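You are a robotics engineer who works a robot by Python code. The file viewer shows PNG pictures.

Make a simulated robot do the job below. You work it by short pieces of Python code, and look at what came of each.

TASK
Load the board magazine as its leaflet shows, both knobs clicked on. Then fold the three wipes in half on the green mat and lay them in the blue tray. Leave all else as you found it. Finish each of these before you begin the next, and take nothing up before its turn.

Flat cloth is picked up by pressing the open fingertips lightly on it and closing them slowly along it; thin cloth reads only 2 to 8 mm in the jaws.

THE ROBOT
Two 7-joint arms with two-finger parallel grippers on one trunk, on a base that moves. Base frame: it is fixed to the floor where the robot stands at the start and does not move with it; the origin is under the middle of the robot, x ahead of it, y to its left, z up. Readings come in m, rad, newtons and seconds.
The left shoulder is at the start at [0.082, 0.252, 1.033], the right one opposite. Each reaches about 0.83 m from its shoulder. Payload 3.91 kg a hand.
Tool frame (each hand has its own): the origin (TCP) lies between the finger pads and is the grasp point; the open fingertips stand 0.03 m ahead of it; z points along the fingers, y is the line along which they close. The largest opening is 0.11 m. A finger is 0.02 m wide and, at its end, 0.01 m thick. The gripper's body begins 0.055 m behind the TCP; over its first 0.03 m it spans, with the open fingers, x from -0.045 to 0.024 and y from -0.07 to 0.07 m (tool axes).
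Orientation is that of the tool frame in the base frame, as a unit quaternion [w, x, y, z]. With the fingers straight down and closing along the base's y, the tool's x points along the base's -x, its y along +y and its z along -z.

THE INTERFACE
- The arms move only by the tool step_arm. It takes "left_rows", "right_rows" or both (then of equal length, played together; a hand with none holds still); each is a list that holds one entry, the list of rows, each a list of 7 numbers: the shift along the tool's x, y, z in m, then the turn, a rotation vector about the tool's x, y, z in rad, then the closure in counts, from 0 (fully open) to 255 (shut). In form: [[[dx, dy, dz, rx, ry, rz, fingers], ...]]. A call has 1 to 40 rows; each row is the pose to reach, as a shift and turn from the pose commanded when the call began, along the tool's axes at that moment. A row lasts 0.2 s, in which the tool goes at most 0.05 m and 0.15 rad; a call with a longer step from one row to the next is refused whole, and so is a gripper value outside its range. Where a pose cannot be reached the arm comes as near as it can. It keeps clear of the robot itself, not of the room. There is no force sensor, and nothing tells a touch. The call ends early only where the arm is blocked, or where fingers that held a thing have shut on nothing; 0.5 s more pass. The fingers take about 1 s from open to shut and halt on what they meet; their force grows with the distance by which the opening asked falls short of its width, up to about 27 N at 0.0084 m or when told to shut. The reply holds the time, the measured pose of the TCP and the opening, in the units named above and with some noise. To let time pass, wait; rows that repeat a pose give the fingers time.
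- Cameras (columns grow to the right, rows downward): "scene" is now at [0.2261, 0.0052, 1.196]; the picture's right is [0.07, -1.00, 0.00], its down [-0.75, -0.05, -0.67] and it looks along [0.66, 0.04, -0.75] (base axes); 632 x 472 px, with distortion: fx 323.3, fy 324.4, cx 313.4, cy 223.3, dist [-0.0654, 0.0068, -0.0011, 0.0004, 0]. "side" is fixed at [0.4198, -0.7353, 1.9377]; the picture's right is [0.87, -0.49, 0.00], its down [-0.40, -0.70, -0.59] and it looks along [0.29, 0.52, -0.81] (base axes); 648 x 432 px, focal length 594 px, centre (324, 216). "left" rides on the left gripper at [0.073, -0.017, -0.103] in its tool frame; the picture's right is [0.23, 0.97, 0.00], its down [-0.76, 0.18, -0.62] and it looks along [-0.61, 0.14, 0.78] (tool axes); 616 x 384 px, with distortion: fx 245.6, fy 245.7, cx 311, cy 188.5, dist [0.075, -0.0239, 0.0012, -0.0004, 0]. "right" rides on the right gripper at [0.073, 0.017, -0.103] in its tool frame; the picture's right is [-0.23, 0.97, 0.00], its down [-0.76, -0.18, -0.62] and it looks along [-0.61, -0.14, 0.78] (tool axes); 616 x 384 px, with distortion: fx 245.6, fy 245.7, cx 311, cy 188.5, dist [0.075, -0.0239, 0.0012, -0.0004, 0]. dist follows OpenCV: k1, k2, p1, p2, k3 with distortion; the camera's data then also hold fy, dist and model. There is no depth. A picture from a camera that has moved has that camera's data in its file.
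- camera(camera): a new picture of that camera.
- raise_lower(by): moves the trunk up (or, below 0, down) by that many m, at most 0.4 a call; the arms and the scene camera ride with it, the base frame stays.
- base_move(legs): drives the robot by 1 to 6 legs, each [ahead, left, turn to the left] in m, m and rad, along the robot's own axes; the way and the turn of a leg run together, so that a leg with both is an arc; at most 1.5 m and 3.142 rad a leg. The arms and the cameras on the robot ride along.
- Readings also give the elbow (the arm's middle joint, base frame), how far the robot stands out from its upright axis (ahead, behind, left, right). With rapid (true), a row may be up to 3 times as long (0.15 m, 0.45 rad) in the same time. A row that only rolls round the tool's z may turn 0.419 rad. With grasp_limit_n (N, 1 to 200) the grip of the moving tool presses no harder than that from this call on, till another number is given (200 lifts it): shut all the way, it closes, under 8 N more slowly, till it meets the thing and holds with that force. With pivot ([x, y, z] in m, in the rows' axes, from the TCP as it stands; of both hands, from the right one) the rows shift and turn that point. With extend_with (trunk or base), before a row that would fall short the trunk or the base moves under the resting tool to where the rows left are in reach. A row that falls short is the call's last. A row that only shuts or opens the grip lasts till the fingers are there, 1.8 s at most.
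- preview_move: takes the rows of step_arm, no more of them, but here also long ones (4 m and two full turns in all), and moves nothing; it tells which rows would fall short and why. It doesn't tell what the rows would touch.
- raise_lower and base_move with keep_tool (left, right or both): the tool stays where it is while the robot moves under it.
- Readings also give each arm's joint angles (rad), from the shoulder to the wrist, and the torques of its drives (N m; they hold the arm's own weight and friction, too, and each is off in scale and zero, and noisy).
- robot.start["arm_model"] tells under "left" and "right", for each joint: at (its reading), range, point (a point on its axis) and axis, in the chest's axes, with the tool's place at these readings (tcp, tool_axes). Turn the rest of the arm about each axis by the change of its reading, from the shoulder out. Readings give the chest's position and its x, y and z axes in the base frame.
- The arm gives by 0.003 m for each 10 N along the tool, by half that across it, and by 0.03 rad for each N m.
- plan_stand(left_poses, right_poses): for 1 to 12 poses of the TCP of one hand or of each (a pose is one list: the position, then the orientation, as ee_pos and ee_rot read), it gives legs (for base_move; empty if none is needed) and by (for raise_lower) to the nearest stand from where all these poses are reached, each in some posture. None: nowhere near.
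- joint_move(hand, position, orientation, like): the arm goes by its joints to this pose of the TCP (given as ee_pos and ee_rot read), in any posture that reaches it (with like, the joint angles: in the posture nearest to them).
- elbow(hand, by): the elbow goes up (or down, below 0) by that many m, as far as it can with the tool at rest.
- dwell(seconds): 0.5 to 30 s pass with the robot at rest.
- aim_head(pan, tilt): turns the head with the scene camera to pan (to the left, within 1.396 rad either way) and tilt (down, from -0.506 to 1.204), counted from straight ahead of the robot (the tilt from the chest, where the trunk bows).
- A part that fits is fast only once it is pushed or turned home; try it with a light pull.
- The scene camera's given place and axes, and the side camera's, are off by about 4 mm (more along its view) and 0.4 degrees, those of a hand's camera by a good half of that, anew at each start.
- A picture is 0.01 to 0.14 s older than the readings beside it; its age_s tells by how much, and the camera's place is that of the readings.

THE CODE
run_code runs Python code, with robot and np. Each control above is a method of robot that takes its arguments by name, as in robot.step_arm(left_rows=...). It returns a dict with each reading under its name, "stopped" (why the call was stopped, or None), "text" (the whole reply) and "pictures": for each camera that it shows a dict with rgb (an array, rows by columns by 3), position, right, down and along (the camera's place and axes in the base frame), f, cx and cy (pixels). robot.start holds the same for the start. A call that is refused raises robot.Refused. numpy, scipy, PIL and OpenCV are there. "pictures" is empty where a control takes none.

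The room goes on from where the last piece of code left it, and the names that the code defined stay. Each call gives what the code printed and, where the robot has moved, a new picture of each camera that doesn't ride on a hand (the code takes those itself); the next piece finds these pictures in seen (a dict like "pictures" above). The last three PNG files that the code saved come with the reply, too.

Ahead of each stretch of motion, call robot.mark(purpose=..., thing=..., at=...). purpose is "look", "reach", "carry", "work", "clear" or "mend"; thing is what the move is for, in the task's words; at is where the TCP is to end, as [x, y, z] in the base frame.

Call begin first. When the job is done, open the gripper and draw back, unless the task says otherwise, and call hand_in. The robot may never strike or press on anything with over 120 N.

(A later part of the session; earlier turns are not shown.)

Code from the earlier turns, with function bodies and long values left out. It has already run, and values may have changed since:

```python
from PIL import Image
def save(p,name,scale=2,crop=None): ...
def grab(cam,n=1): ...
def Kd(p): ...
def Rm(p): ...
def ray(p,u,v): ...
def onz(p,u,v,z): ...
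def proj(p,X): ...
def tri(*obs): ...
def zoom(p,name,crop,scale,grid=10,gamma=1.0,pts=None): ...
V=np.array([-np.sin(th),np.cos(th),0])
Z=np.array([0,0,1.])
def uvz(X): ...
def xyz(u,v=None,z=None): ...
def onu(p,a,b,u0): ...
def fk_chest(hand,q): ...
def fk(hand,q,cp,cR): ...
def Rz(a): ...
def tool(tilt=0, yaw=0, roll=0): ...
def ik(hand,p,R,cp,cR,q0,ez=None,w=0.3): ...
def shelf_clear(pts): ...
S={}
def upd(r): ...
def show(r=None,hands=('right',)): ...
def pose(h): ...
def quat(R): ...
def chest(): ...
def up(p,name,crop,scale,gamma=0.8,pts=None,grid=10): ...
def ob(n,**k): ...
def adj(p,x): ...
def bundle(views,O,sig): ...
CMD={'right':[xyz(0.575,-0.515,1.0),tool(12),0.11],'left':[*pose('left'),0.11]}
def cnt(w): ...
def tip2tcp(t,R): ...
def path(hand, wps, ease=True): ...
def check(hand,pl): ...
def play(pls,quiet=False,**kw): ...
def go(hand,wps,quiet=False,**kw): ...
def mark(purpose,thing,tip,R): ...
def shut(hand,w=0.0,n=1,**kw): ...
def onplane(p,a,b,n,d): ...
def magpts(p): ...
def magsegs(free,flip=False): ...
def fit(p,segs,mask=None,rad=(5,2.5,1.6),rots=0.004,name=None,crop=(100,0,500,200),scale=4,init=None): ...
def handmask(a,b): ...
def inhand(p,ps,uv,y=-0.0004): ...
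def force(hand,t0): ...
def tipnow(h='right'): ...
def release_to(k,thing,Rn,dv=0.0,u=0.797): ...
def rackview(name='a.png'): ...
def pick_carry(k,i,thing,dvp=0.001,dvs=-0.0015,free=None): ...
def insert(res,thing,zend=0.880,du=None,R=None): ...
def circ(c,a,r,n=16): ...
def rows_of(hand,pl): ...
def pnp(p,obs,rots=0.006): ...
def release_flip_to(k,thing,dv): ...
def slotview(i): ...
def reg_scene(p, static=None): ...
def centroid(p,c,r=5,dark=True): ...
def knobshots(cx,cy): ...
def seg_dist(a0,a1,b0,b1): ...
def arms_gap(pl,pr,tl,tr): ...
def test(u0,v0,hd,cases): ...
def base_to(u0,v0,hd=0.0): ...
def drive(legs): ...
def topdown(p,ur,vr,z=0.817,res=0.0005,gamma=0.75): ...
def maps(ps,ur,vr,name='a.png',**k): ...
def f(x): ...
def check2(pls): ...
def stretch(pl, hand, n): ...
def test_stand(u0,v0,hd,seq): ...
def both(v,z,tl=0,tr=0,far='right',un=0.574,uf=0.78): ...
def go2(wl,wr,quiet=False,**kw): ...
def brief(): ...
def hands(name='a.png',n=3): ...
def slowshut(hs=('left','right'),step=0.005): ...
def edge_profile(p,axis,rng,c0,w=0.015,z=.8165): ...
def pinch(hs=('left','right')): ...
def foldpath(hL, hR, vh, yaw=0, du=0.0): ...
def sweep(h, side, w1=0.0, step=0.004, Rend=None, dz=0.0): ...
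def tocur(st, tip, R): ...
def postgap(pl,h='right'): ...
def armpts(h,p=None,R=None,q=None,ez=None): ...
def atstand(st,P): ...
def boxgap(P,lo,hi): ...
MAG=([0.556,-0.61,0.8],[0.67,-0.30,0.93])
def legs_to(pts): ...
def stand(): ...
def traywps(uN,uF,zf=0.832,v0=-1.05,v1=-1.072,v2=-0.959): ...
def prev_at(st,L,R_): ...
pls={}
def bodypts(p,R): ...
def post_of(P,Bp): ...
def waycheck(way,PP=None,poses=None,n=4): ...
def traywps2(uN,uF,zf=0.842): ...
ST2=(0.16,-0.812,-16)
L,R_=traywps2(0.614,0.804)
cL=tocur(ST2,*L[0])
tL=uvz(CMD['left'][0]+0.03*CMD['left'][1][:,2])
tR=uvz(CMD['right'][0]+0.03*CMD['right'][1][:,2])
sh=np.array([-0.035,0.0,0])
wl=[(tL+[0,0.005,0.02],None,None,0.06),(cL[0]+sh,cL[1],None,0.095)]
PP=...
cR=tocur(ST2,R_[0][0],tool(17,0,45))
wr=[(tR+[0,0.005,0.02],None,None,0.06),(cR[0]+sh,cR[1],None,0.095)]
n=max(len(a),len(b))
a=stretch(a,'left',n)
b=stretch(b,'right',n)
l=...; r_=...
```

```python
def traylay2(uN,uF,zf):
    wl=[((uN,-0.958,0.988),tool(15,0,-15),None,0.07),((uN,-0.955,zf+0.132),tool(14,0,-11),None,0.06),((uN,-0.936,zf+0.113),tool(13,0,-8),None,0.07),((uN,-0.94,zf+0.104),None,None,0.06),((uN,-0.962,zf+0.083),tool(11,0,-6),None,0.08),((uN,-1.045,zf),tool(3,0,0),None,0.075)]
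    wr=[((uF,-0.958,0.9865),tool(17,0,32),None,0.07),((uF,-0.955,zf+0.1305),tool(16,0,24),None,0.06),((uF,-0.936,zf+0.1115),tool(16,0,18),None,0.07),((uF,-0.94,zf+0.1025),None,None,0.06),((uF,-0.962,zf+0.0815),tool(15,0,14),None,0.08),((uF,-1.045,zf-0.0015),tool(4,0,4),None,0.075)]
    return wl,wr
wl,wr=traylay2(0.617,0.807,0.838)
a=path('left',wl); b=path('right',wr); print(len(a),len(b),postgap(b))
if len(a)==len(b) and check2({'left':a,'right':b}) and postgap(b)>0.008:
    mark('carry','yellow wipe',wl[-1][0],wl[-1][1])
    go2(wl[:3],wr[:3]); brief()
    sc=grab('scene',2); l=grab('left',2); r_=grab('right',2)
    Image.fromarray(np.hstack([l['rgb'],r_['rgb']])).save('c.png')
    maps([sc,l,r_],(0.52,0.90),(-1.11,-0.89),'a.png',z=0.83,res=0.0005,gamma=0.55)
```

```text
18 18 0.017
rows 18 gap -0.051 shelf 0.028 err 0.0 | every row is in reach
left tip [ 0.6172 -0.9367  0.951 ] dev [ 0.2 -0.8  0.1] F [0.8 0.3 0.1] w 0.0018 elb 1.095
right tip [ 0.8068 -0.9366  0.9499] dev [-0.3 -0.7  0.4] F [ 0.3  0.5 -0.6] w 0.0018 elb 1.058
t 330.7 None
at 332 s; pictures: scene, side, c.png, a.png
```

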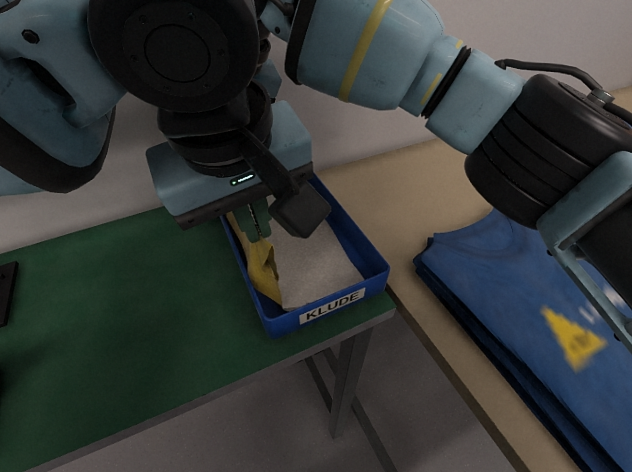

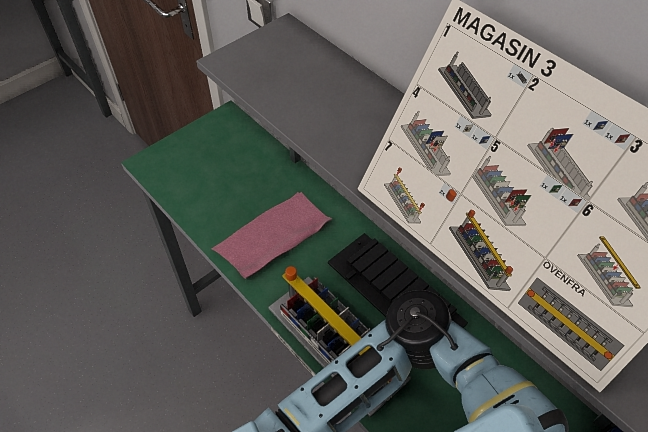

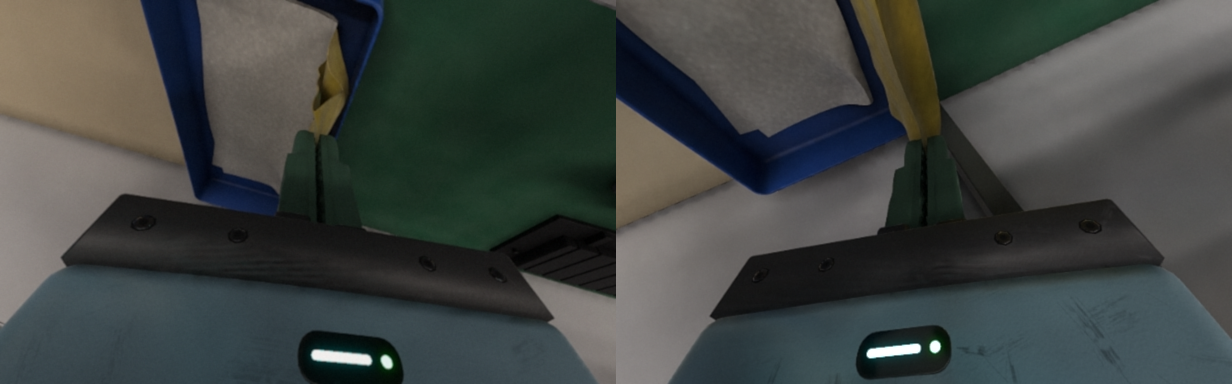

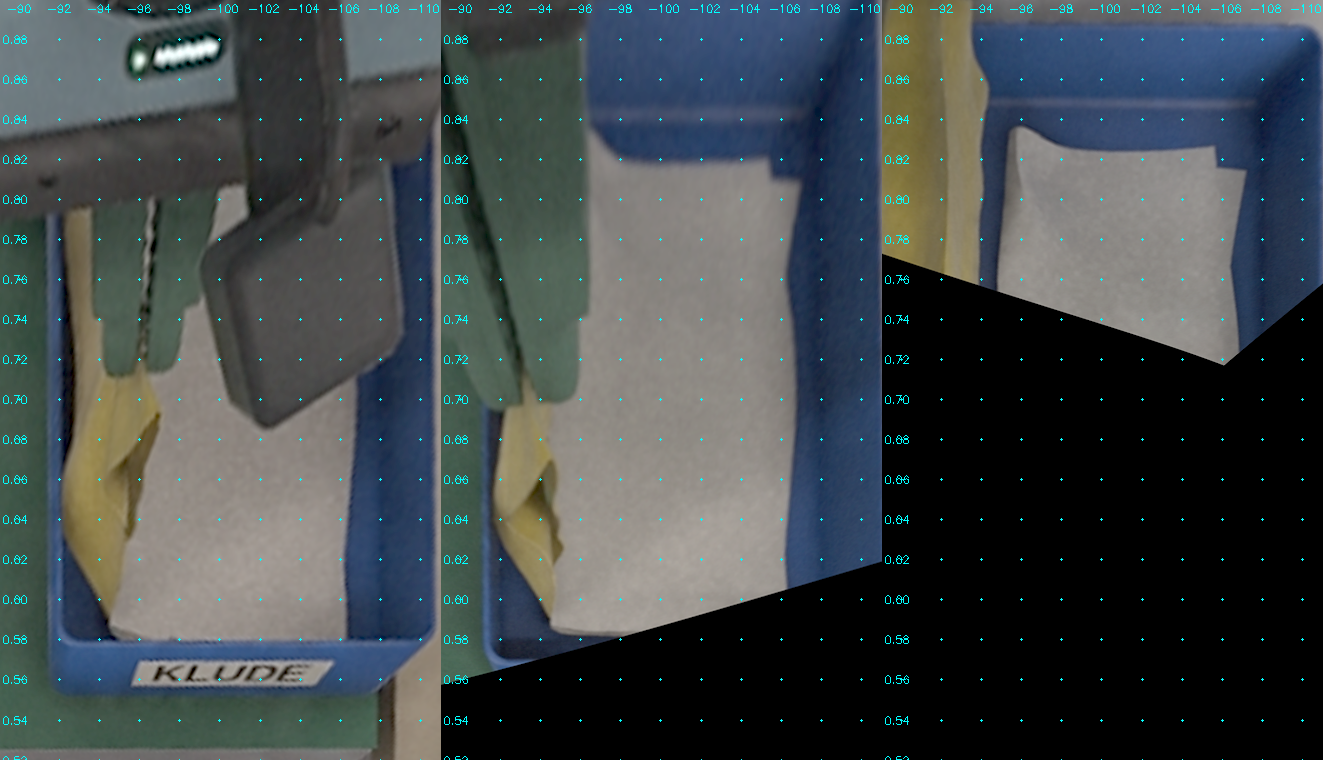

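```python
uN,uF=0.617,0.807
wl=[((uN,-0.94,0.943),None,None,0.05),((uN,-0.967,0.924),tool(11,0,-6),None,0.085),((uN,-1.045,0.838),tool(3,0,0),None,0.075)]
wr=[((uF,-0.939,0.938),None,None,0.065),((uF,-0.965,0.918),tool(15,0,14),None,0.085),((uF,-1.045,0.8365),tool(4,0,4),None,0.075)]
a=path('left',wl); b=path('right',wr); print(len(a),len(b),postgap(b))
if len(a)==len(b) and check2({'left':a,'right':b}) and postgap(b)>0.008:
    mark('carry','yellow wipe',wl[-1][0],wl[-1][1])
    play({'left':a,'right':b},quiet=True); brief()
    sc=grab('scene',2); l=grab('left',2); r_=grab('right',2)
    Image.fromarray(np.hstack([l['rgb'],r_['rgb']])).save('c.png')
    maps([sc,l,r_],(0.52,0.90),(-1.11,-0.89),'a.png',z=0.826,res=0.0005,gamma=0.55)
```

```text
11 11 0.017
rows 11 gap -0.054 shelf 0.045 err 0.0 | every row is in reach
left tip [ 0.6171 -1.0458  0.8378] dev [ 0.1 -0.6 -0.2] F [ 1.5 -2.3 -3.2] w 0.0018 elb 1.04
right tip [ 0.8067 -1.0449  0.8363] dev [-0.3  0.1 -0.2] F [ 0.8  0.7 -0.6] w 0.0018 elb 1.028
t 334.5 None
at 335 s; pictures: scene, side, c.png, a.png
```

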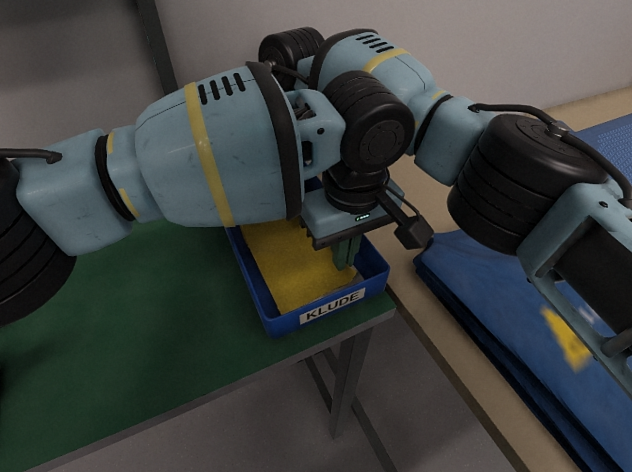

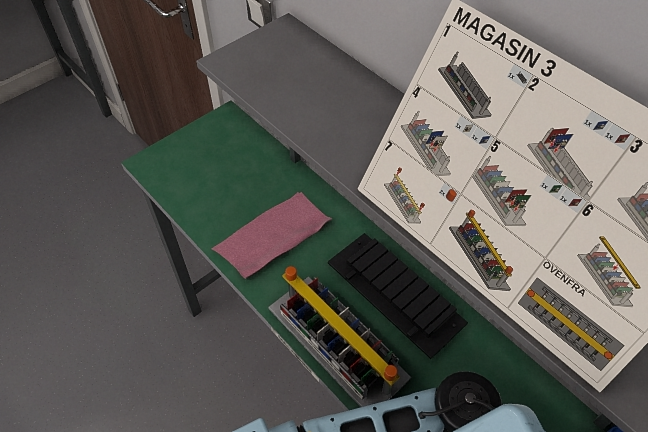

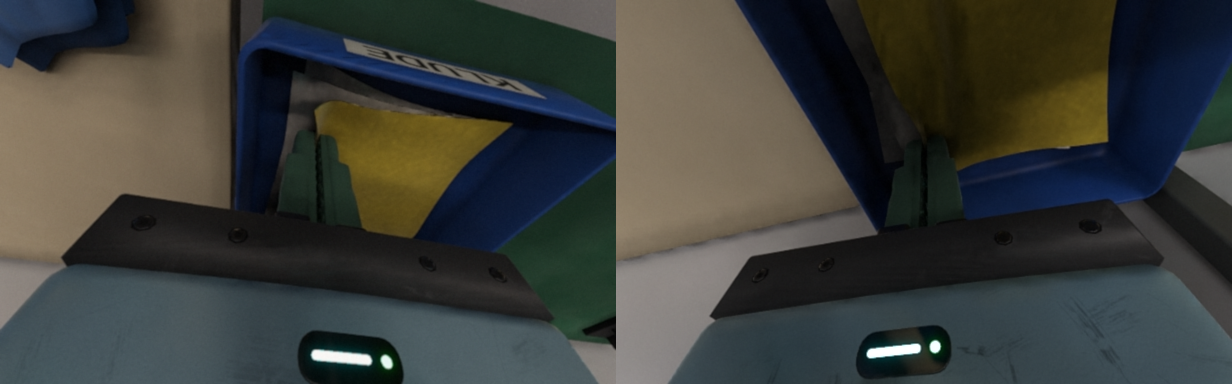

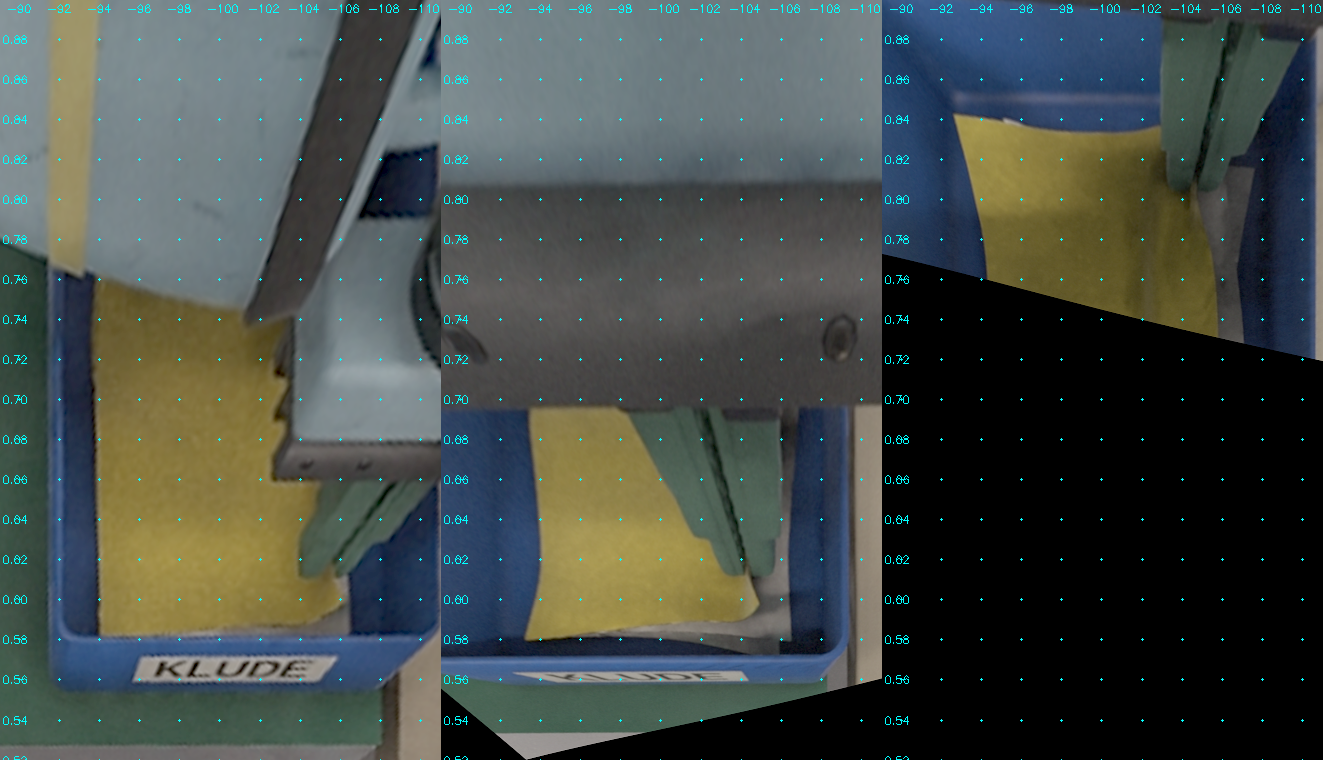

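```python
SP=(0.15,-0.168,0)
cL=tocur(SP,(0.585,-0.212,0.965),tool(8)); cR=tocur(SP,(0.765,-0.222,0.90),tool(4)); print(cL[0].round(3),cR[0].round(3))
wl=[((uN,-1.043,0.839),None,0.022,0.05),((uN,-1.043,0.840),None,None,0.05),((uN,-1.041,0.885),None,0.024,0.1),(cL[0],cL[1],0.036,0.13)]
wr=[((uF,-1.043,0.8375),None,0.022,0.05),((uF,-1.043,0.8385),None,None,0.05),((uF,-1.041,0.885),None,0.024,0.1),(cR[0],cR[1],0.036,0.08)]
a=path('left',wl); b=path('right',wr); print(len(a),len(b))
if check2({'left':a,'right':b}):
    mark('clear','yellow wipe',cL[0],cL[1])
    play({'left':a,'right':b},quiet=True); brief()
    sc=grab('scene',2); l=grab('left',2); r_=grab('right',2)
    Image.fromarray(np.hstack([l['rgb'],r_['rgb']])).save('c.png')
    maps([sc,l,r_],(0.52,0.90),(-1.11,-0.89),'a.png',z=0.826,res=0.0005,gamma=0.55)
    def arcway(A_,B_,n=8):
        A_=np.array(A_); B_=np.array(B_); a=np.radians(B_[2]-A_[2]); d=B_[:2]-A_[:2]; out=[]
        for s in np.linspace(0,1,n+1):
            k=s if abs(a)<1e-4 else np.sin(a*s/2)/np.sin(a/2)
            out.append((*(A_[:2]+k*Rz(a*(s-1)/2)[:2,:2]@d),A_[2]+s*(B_[2]-A_[2])))
        return out
    print(np.round(arcway(stand(),SP),3)); print(waycheck(arcway(stand(),SP),n=2))
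```

```text
[ 0.565 -0.969  0.965] [ 0.735 -1.028  0.9  ]
10 10
rows 10 gap -0.052 shelf 0.057 err 0.0 | left hand would fall short: row 5 (row 5: the arm would meet the other arm; short by 0.014 m and 0.0 rad; another posture of the arm reaches the last pose; with extend_with the robot looks for a place from which the rows are in reach)
at 335 s; pictures: scene, side
```

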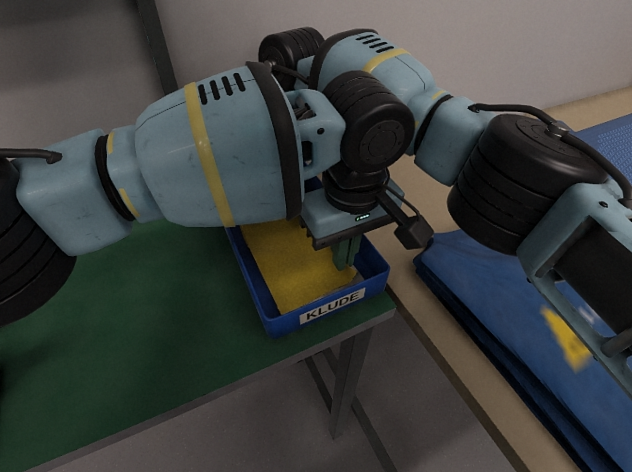

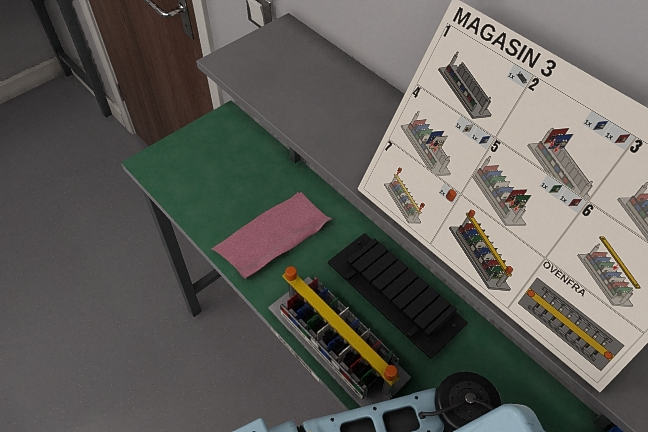

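```python
def arcway(A_,B_,n=8):
    A_=np.array(A_); B_=np.array(B_); a=np.radians(B_[2]-A_[2]); d=B_[:2]-A_[:2]; out=[]
    for s in np.linspace(0,1,n+1):
        k=s if abs(a)<1e-4 else np.sin(a*s/2)/np.sin(a/2)
        out.append((*(A_[:2]+k*Rz(a*(s-1)/2)[:2,:2]@d),A_[2]+s*(B_[2]-A_[2])))
    return out
wl=[((uN,-1.043,0.839),None,0.022,0.05),((uN,-1.043,0.842),tool(4,0,-1),None,0.05),((uN-0.006,-1.036,0.885),tool(8,-2,-5),0.024,0.08),(cL[0],cL[1],0.036,0.13)]
wr=[((uF,-1.043,0.8375),None,0.022,0.05),((uF,-1.043,0.840),None,None,0.05),((uF,-1.042,0.885),tool(3,0,5),0.024,0.08),(cR[0],cR[1],0.036,0.08)]
a=path('left',wl); b=path('right',wr); print(len(a),len(b))
if check2({'left':a,'right':b}):
    mark('clear','yellow wipe',cL[0],cL[1])
    play({'left':a,'right':b},quiet=True); brief()
    sc=grab('scene',2); l=grab('left',2); r_=grab('right',2)
    Image.fromarray(np.hstack([l['rgb'],r_['rgb']])).save('c.png')
    maps([sc,l,r_],(0.52,0.90),(-1.11,-0.89),'a.png',z=0.826,res=0.0005,gamma=0.55)
    print(np.round(arcway(stand(),SP),3)); print(waycheck(arcway(stand(),SP),n=2))
```

```text
10 10
rows 10 gap -0.052 shelf 0.057 err 0.0 | every row is in reach
left tip [ 0.5643 -0.9701  0.9653] dev [-0.5 -0.9  0.3] F [-2.   0.3  1.6] w 0.0368 elb 1.126
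right tip [ 0.7346 -1.0287  0.9001] dev [-0.7 -1.1  0.1] F [-1.1 -1.   1. ] w 0.0368 elb 1.051
t 337.3 None
[[  0.158  -0.809 -15.768]
 [  0.167  -0.729 -13.797]
 [  0.173  -0.649 -11.826]
 [  0.176  -0.568  -9.855]
 [  0.176  -0.488  -7.884]
 [  0.174  -0.408  -5.913]
 [  0.169  -0.328  -3.942]
 [  0.161  -0.248  -1.971]
 [  0.15   -0.168   0.   ]]
{'shelfL': 0.026, 'shelfR': 0.049, 'magL': 0.103, 'magR': 0.055, 'post': 0.043}
at 337 s; pictures: scene, side, c.png, a.png
```

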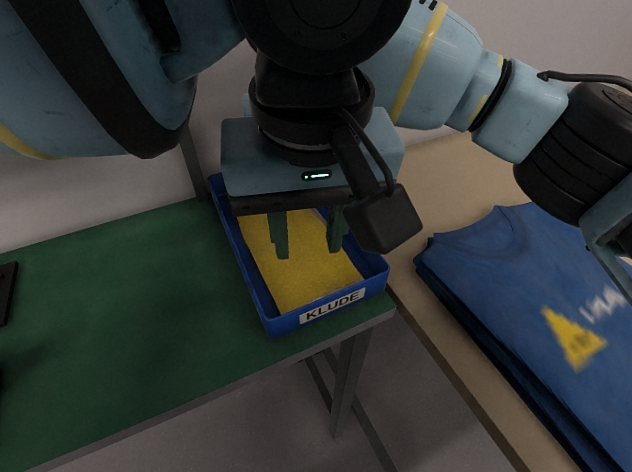

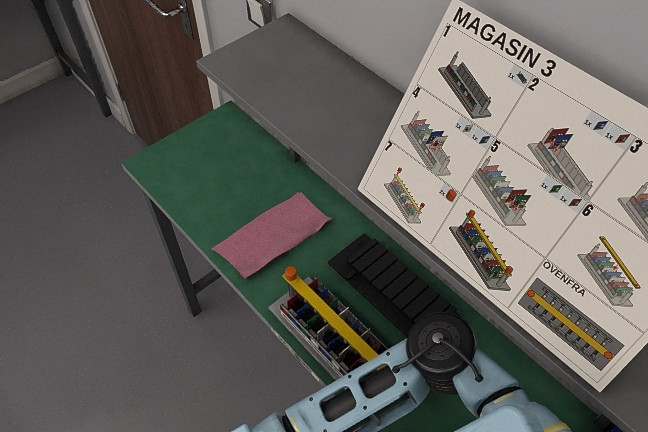

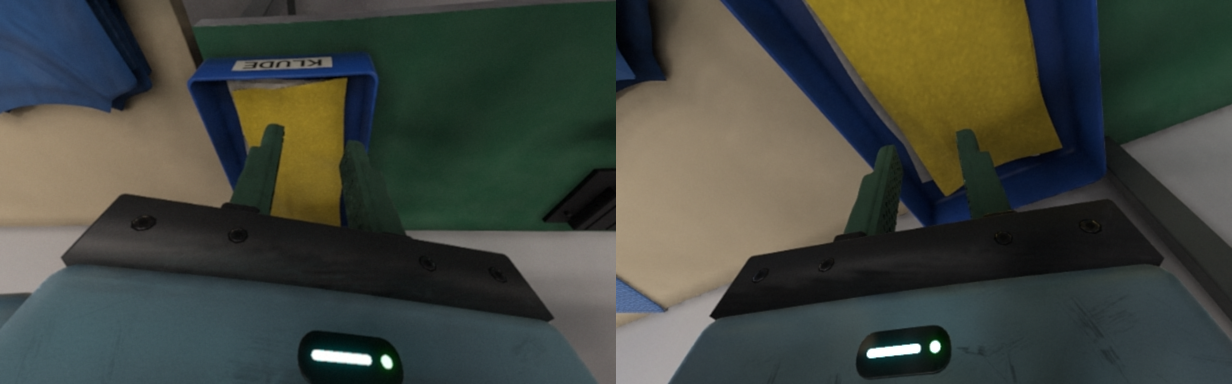

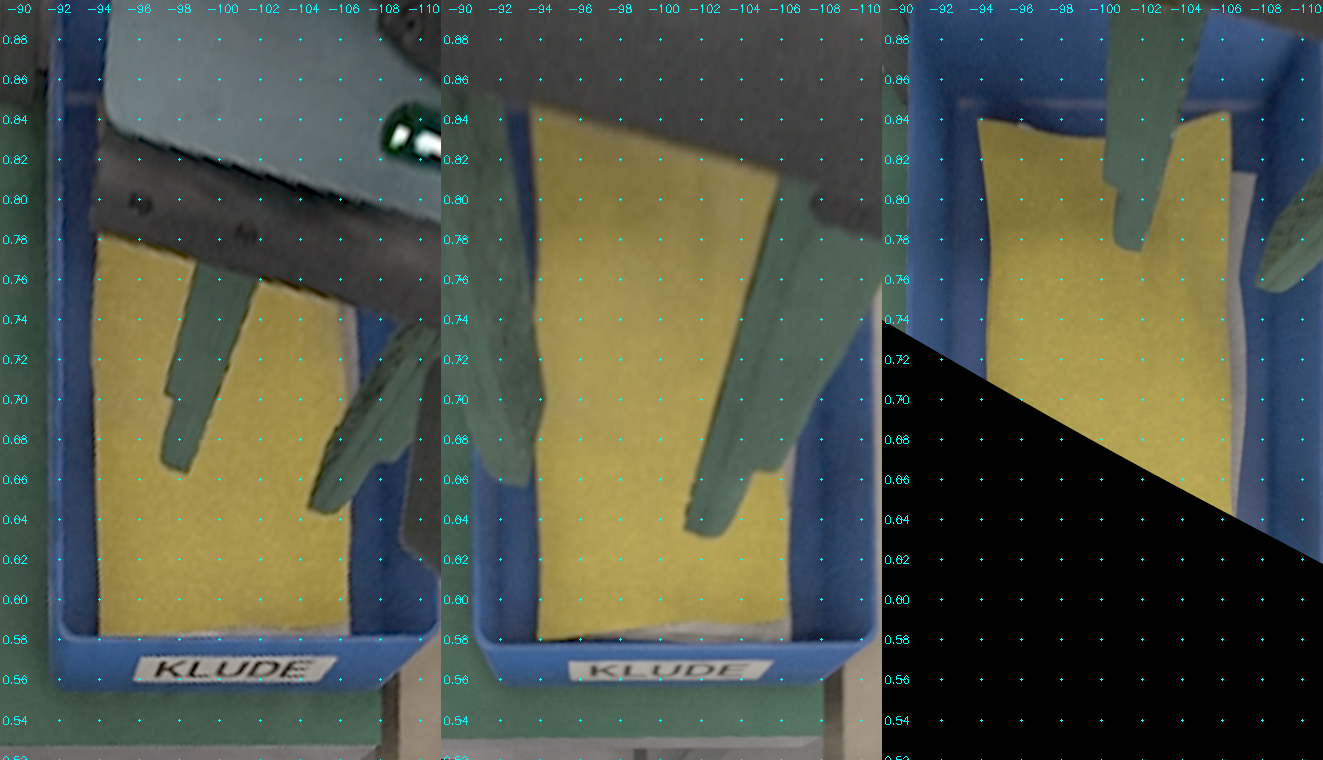

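```python
mark('reach','pink wipe',(0.585,-0.212,0.965),tool(8))
drive(legs_to([SP]))
for h in CMD: CMD[h][:2]=pose(h)
brief()
sc=grab('scene',4); l=grab('left',4); r_=grab('right',4)
maps([sc,l,r_],(0.54,0.86),(-0.28,-0.06),'a.png',z=0.8175,res=0.0005,gamma=0.65)
hands('c.png');
```

```text
stopped None base [ 0.151 -0.158  0.   ] 1.08
right dev [-5.3  1.3 -0.3] [ 0.767 -0.201  0.9  ]
left dev [-5.   1.1 -0.2] [ 0.587 -0.194  0.965]
left tip [ 0.5817 -0.193   0.9648] dev [0. 0. 0.] F [-1.7 -0.6  1.4] w 0.0368 elb 1.126
right tip [ 0.7613 -0.1995  0.8997] dev [0. 0. 0.] F [ 0.2 -0.2 -0. ] w 0.0368 elb 1.051
t 343.5 None
at 344 s; pictures: scene, side, a.png, c.png
```

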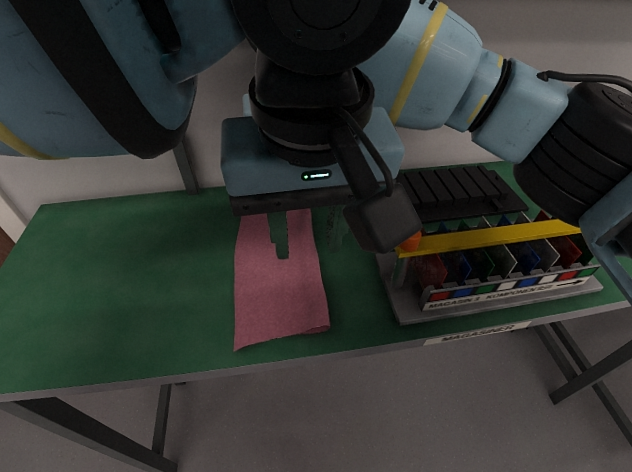

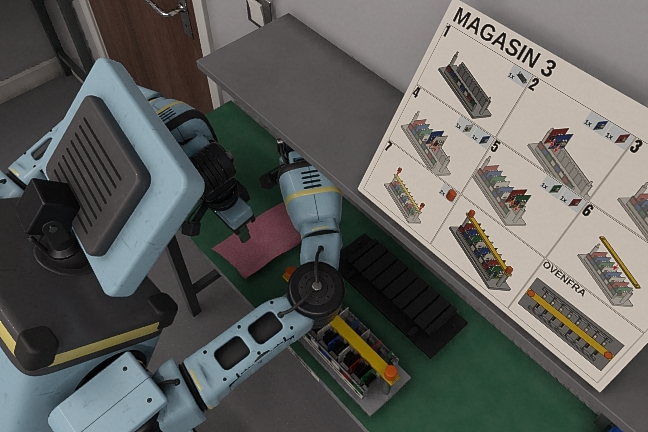

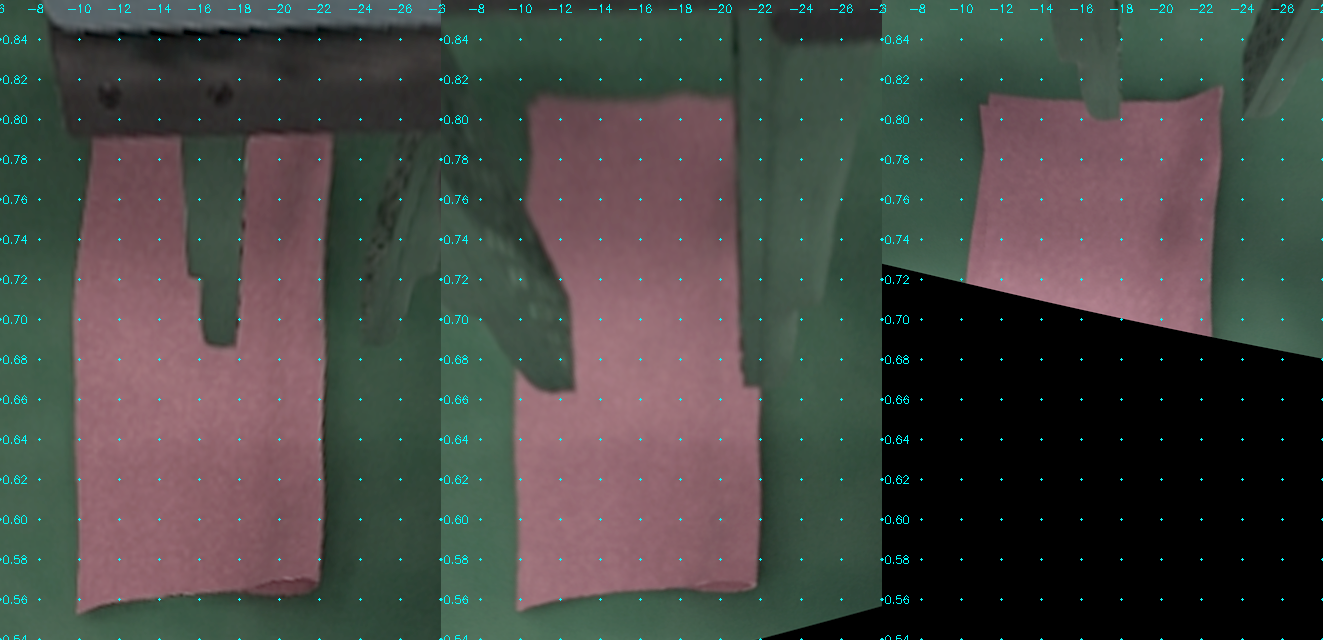

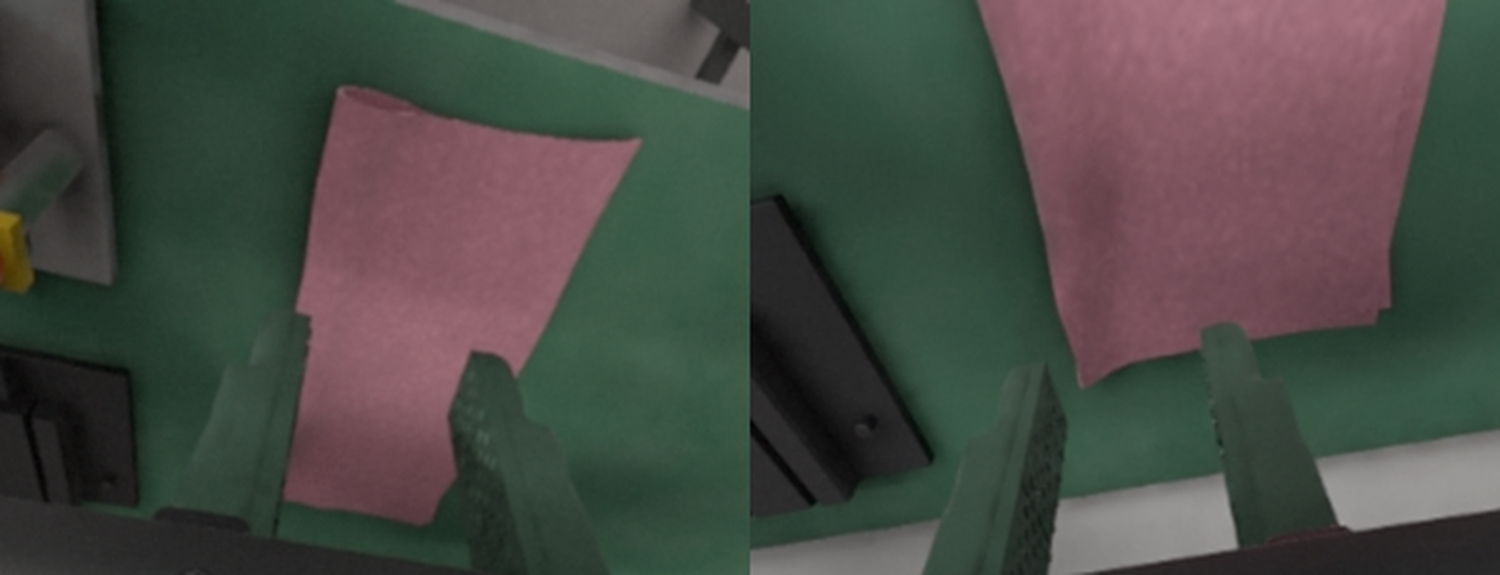

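```python
Ty=tool(0,-3)
hL=(0.594,-0.2185); hR=(0.780,-0.2275)
wl=[((hL[0],hL[1]+0.003,0.90),tool(2,-2),0.032,0.12),((*hL,0.84),Ty,0.031,0.11),((*hL,0.824),None,None,0.042)]
wr=[((0.772,-0.22,0.875),tool(2,-2),0.032,0.06),((*hR,0.84),Ty,0.031,0.065),((*hR,0.8222),None,None,0.046)]
a=path('left',wl); b=path('right',wr); print(len(a),len(b))
if len(a)==len(b) and check2({'left':a,'right':b}):
    mark('reach','pink wipe',wl[-1][0],Ty)
    play({'left':a,'right':b},quiet=True); brief()
    l,r_=hands('b.png')
    maps([l,r_],(0.54,0.86),(-0.28,-0.06),'a.png',z=0.8175,res=0.0005,gamma=0.65)
```

```text
8 8
rows 8 gap 0.02 shelf 0.05 err 0.0 | every row is in reach
left tip [ 0.5936 -0.218   0.824 ] dev [-0.5  0.6  0. ] F [ 2.  -1.4 -1.7] w 0.0308 elb 1.04
right tip [ 0.7801 -0.2272  0.8221] dev [-0.   0.2 -0.1] F [ 0.  -1.2 -0. ] w 0.0308 elb 1.012
t 345.5 None
at 346 s; pictures: scene, side, b.png, a.png
```

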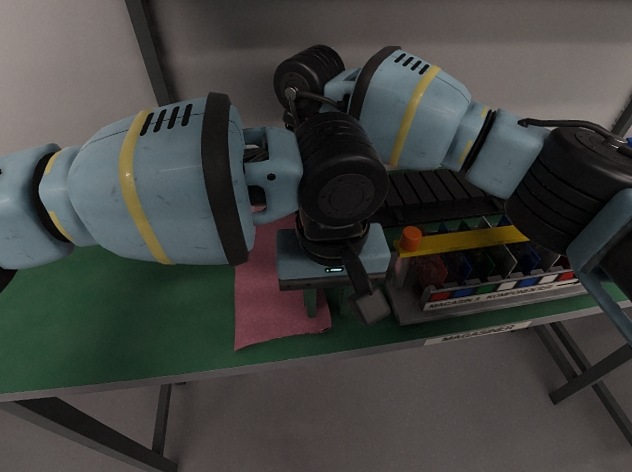

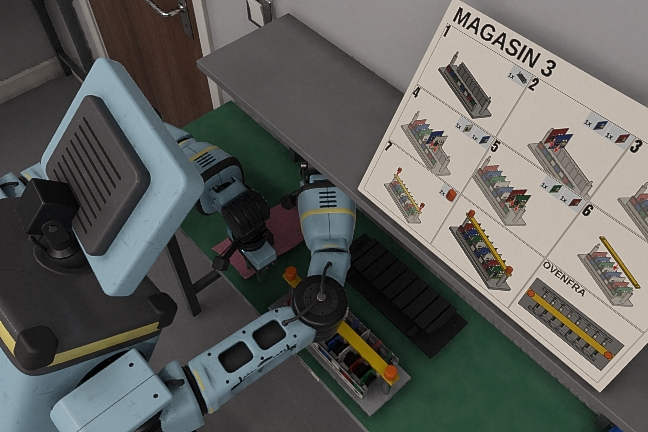

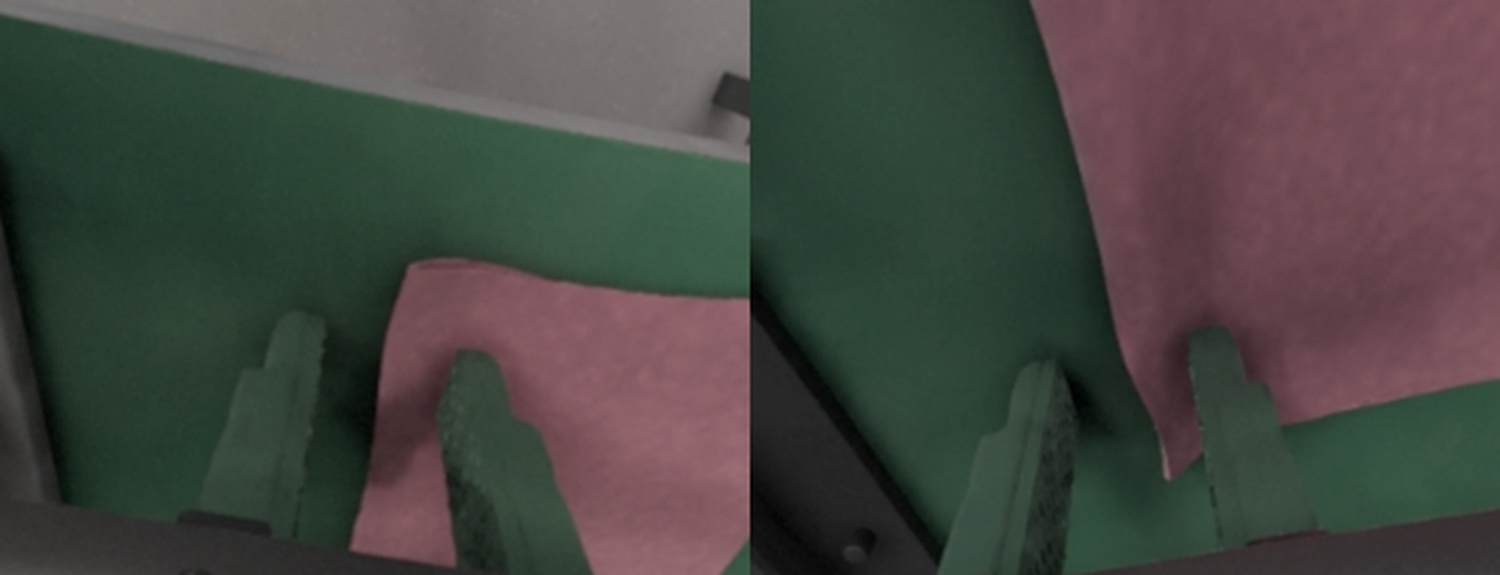

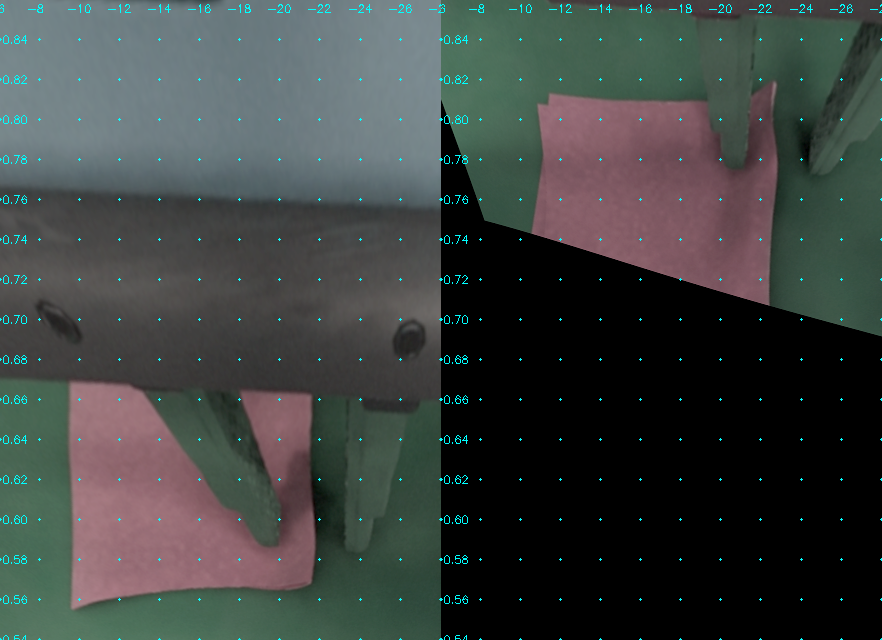

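```python
pls={}
for h,dv,dz in (('left',0.011,-0.0008),('right',0.009,0.0)):
    p,R,w=CMD[h]; pls[h]=[(p+V*dv*s+Z*dz*s,R,x) for s,x in zip([0.35,0.7,1,1,1],[0.026,0.02,0.013,0.0,0.0])]
mark('reach','pink wipe',(hL[0],hL[1]+0.011,0.8232),Ty)
play(pls,quiet=True); brief()
l,r_=hands('b.png')
maps([l,r_],(0.54,0.86),(-0.28,-0.06),'a.png',z=0.8175,res=0.0005,gamma=0.65)
```

```text
left tip [ 0.5936 -0.2074  0.823 ] dev [-0.5  0.2 -0.2] F [ 1.8 -0.4 -1.5] w 0.0021 elb 1.039
right tip [ 0.78   -0.2177  0.8225] dev [-0.1  0.8  0.3] F [ 0.6 -0.4 -0.8] w 0.0021 elb 1.013
t 351.8 None
at 352 s; pictures: scene, side, b.png, a.png
```

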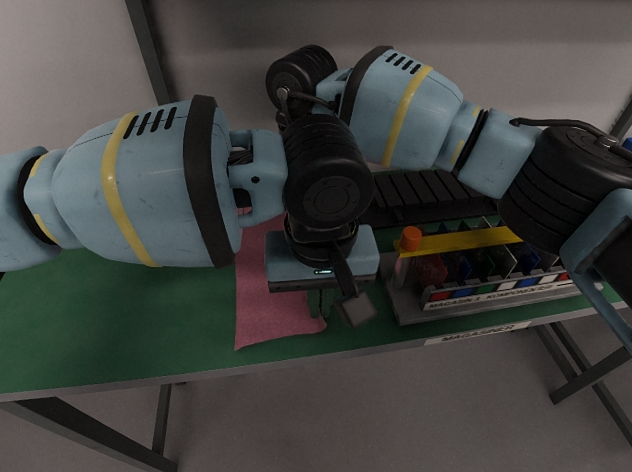

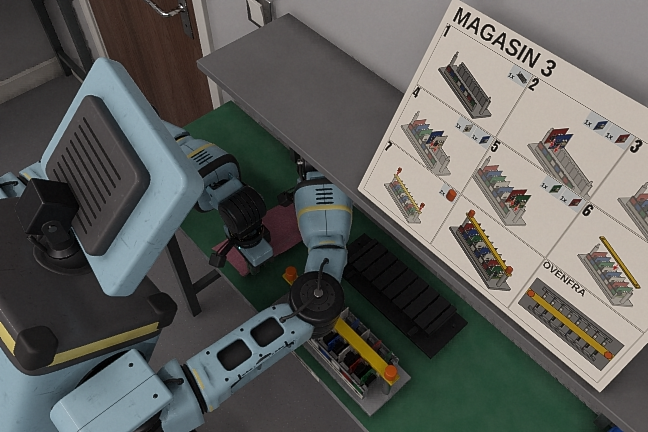

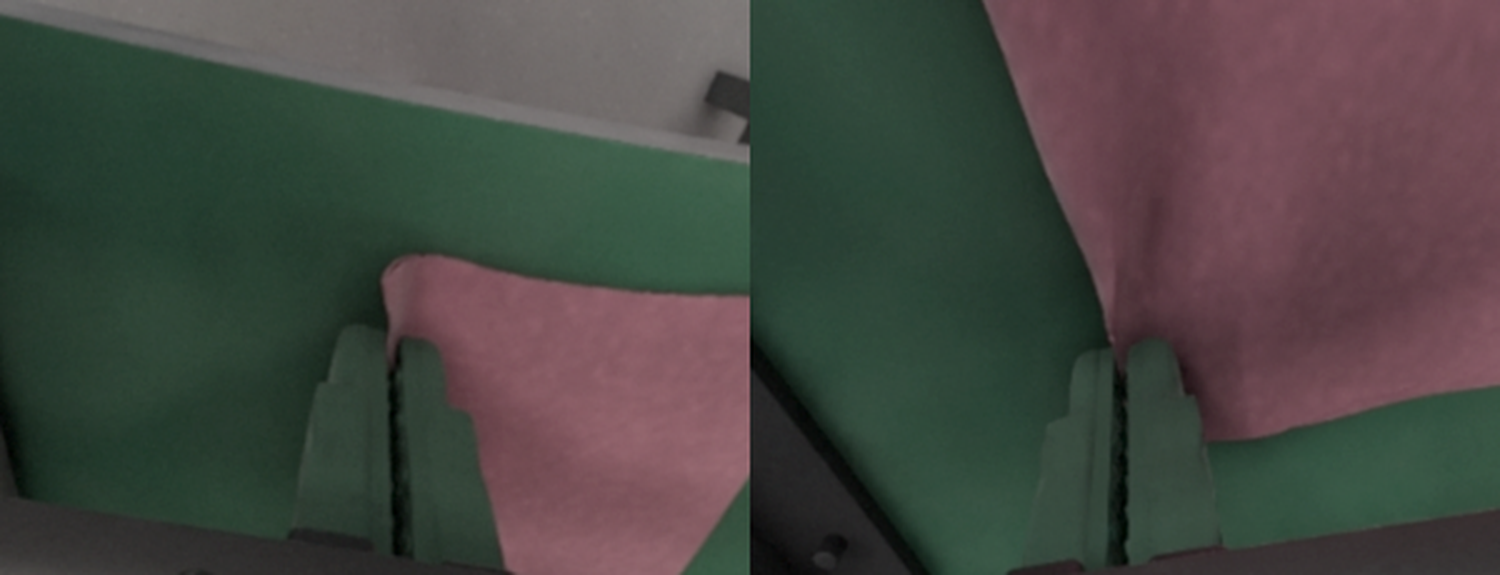

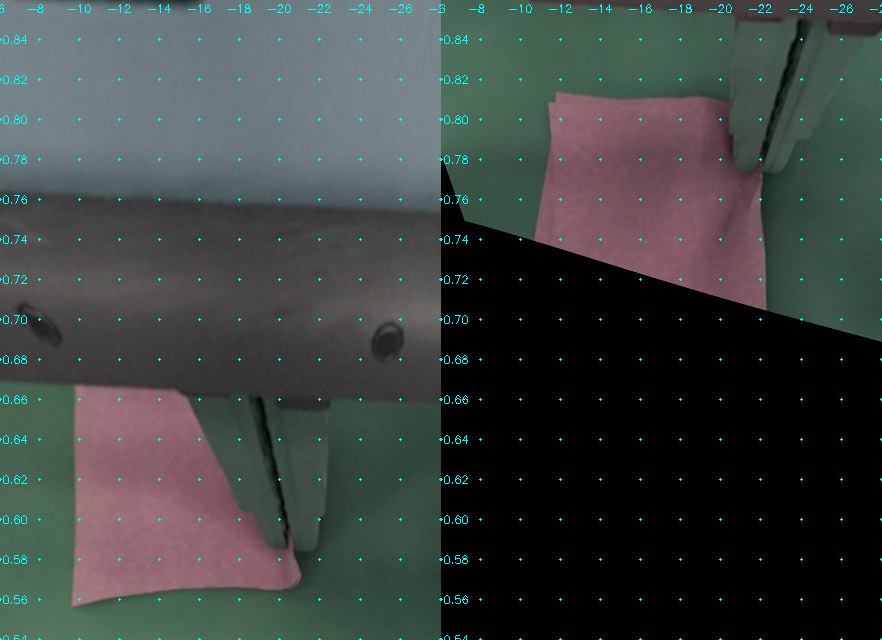

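```python
tL=uvz(CMD['left'][0]+0.03*CMD['left'][1][:,2]); tR=uvz(CMD['right'][0]+0.03*CMD['right'][1][:,2]); span=np.linalg.norm((tR-tL)[:2]); print(span)
cL=tocur(ST2,(0.581,-0.955,0.997),tool(16,0,-20)); cR=tocur(ST2,(0.581+span,-0.955,0.9955),tool(17,0,44)); print(cL[0].round(3),cR[0].round(3))
wl=[(tL+[0,0.005,0.02],None,None,0.06),(cL[0],cL[1],None,0.09)]
wr=[(tR+[0,0.005,0.02],None,None,0.06),(cR[0],cR[1],None,0.095)]
a=path('left',wl); b=path('right',wr); n=max(len(a),len(b)); print(len(a),len(b)); a=stretch(a,'left',n); b=stretch(b,'right',n)
P=armpts('right',b[-1][0],b[-1][1],ez=1.0)[1]
MAG2=([0.57,-0.61,0.8],[0.655,-0.30,0.927])
print('elbow',uvz(P[3]).round(3),'mag',boxgap(P,*MAG),boxgap(P,*MAG2),'bar',boxgap(P,[0.6,-0.61,0.8],[0.626,-0.30,0.927]),'post',postgap(b))
ok=check2({'left':a,'right':b})
```

```text
0.18632498490540655
[ 0.595 -0.171  0.997] [ 0.773 -0.117  0.995]
11 12
elbow [ 0.562 -0.467  1.001] mag 0.006 0.009 bar 0.018 post 0.093
rows 12 gap 0.022 shelf 0.022 err 0.0 | every row is in reach
at 352 s; pictures: scene, side
```

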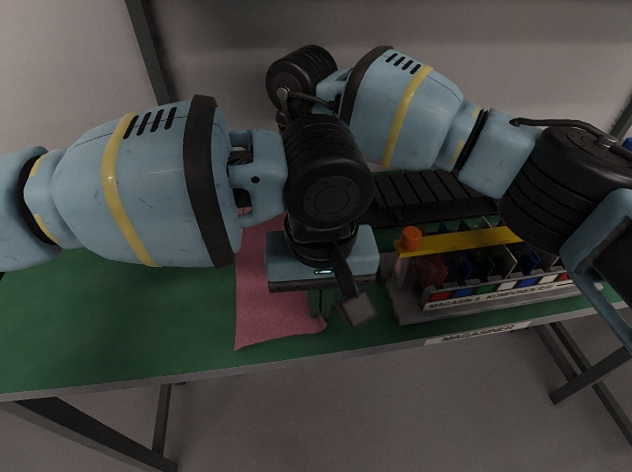

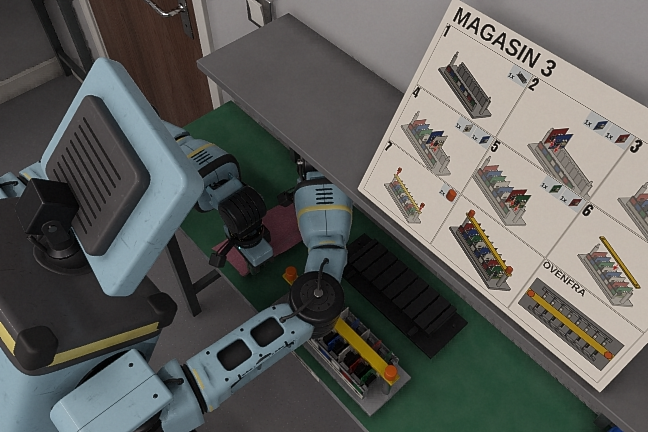

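```python
if ok:
    mark('carry','pink wipe',cL[0],cL[1])
    play({'left':a,'right':b},quiet=True); brief()
    lH=grab('left',1); rH=grab('right',1)
    Image.fromarray(np.hstack([lH['rgb'],rH['rgb']])).save('b.png')
    pts=[(-0.10,-0.16,-16),(-0.10,-0.48,-16),(0.04,-0.775,-16)]
    way=arcway(stand(),pts[0],6)+pts[1:]+[ST2]
    wc=waycheck(way); print(wc)
    if min(wc['shelfL'],wc['shelfR'],wc['post'])>0.012 and wc['magR']>0 and min(S['left_grip_width'],S['right_grip_width'])>0.001 and not S['stopped']:
        mark('carry','pink wipe',(0.58,-0.955,0.997),tool(16,0,-20))
        r=drive(legs_to(pts))
        for h in CMD: CMD[h][:2]=pose(h)
        wc=waycheck([stand(),ST2]); print(wc)
        if not r['stopped'] and min(wc.values())>0.012:
            drive(legs_to([ST2]))
            for h in CMD: CMD[h][:2]=pose(h)
        brief()
        sc=grab('scene',3); l=grab('left',3); r_=grab('right',3)
        Image.fromarray(np.hstack([l['rgb'],r_['rgb']])).save('c.png')
        maps([sc,l,r_],(0.52,0.90),(-1.11,-0.89),'a.png',z=0.865,res=0.0005,gamma=0.55)
```

```text
left tip [ 0.5948 -0.1701  0.9971] dev [-0.3  1.3  0.1] F [-3.   2.9  4.3] w 0.0021 elb 1.125
right tip [ 0.7734 -0.1157  0.9959] dev [0.3 0.9 0.5] F [ 0.7 -0.1 -1.1] w 0.0021 elb 1.012
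t 354.7 None
{'shelfL': 0.028, 'shelfR': 0.021, 'magL': 0.102, 'magR': 0.017, 'post': 0.08}
stopped None base [ 0.041 -0.779  0.   ] -16.05
right dev [ 1.5 -6.2 -0.1] [ 0.648 -0.923  0.995]
left dev [ 2.2 -5.3 -0.5] [ 0.462 -0.923  0.997]
{'shelfL': 0.027, 'shelfR': 0.106, 'magL': 0.101, 'magR': 0.465, 'post': 0.085}
stopped None base [ 0.158 -0.816  0.   ] -16.05
right dev [-1.1  5.6  0.6] [ 0.767 -0.965  0.995]
left dev [-0.9  5.   0.4] [ 0.581 -0.964  0.996]
left tip [ 0.5804 -0.9593  0.9969] dev [0. 0. 0.] F [-2.2  4.2  3.7] w 0.0021 elb 1.125
right tip [ 0.766  -0.9597  0.996 ] dev [0. 0. 0.] F [ 2.4  0.6 -0.7] w 0.0021 elb 1.011
t 365.1 None
at 366 s; pictures: scene, side, b.png, c.png, a.png
```

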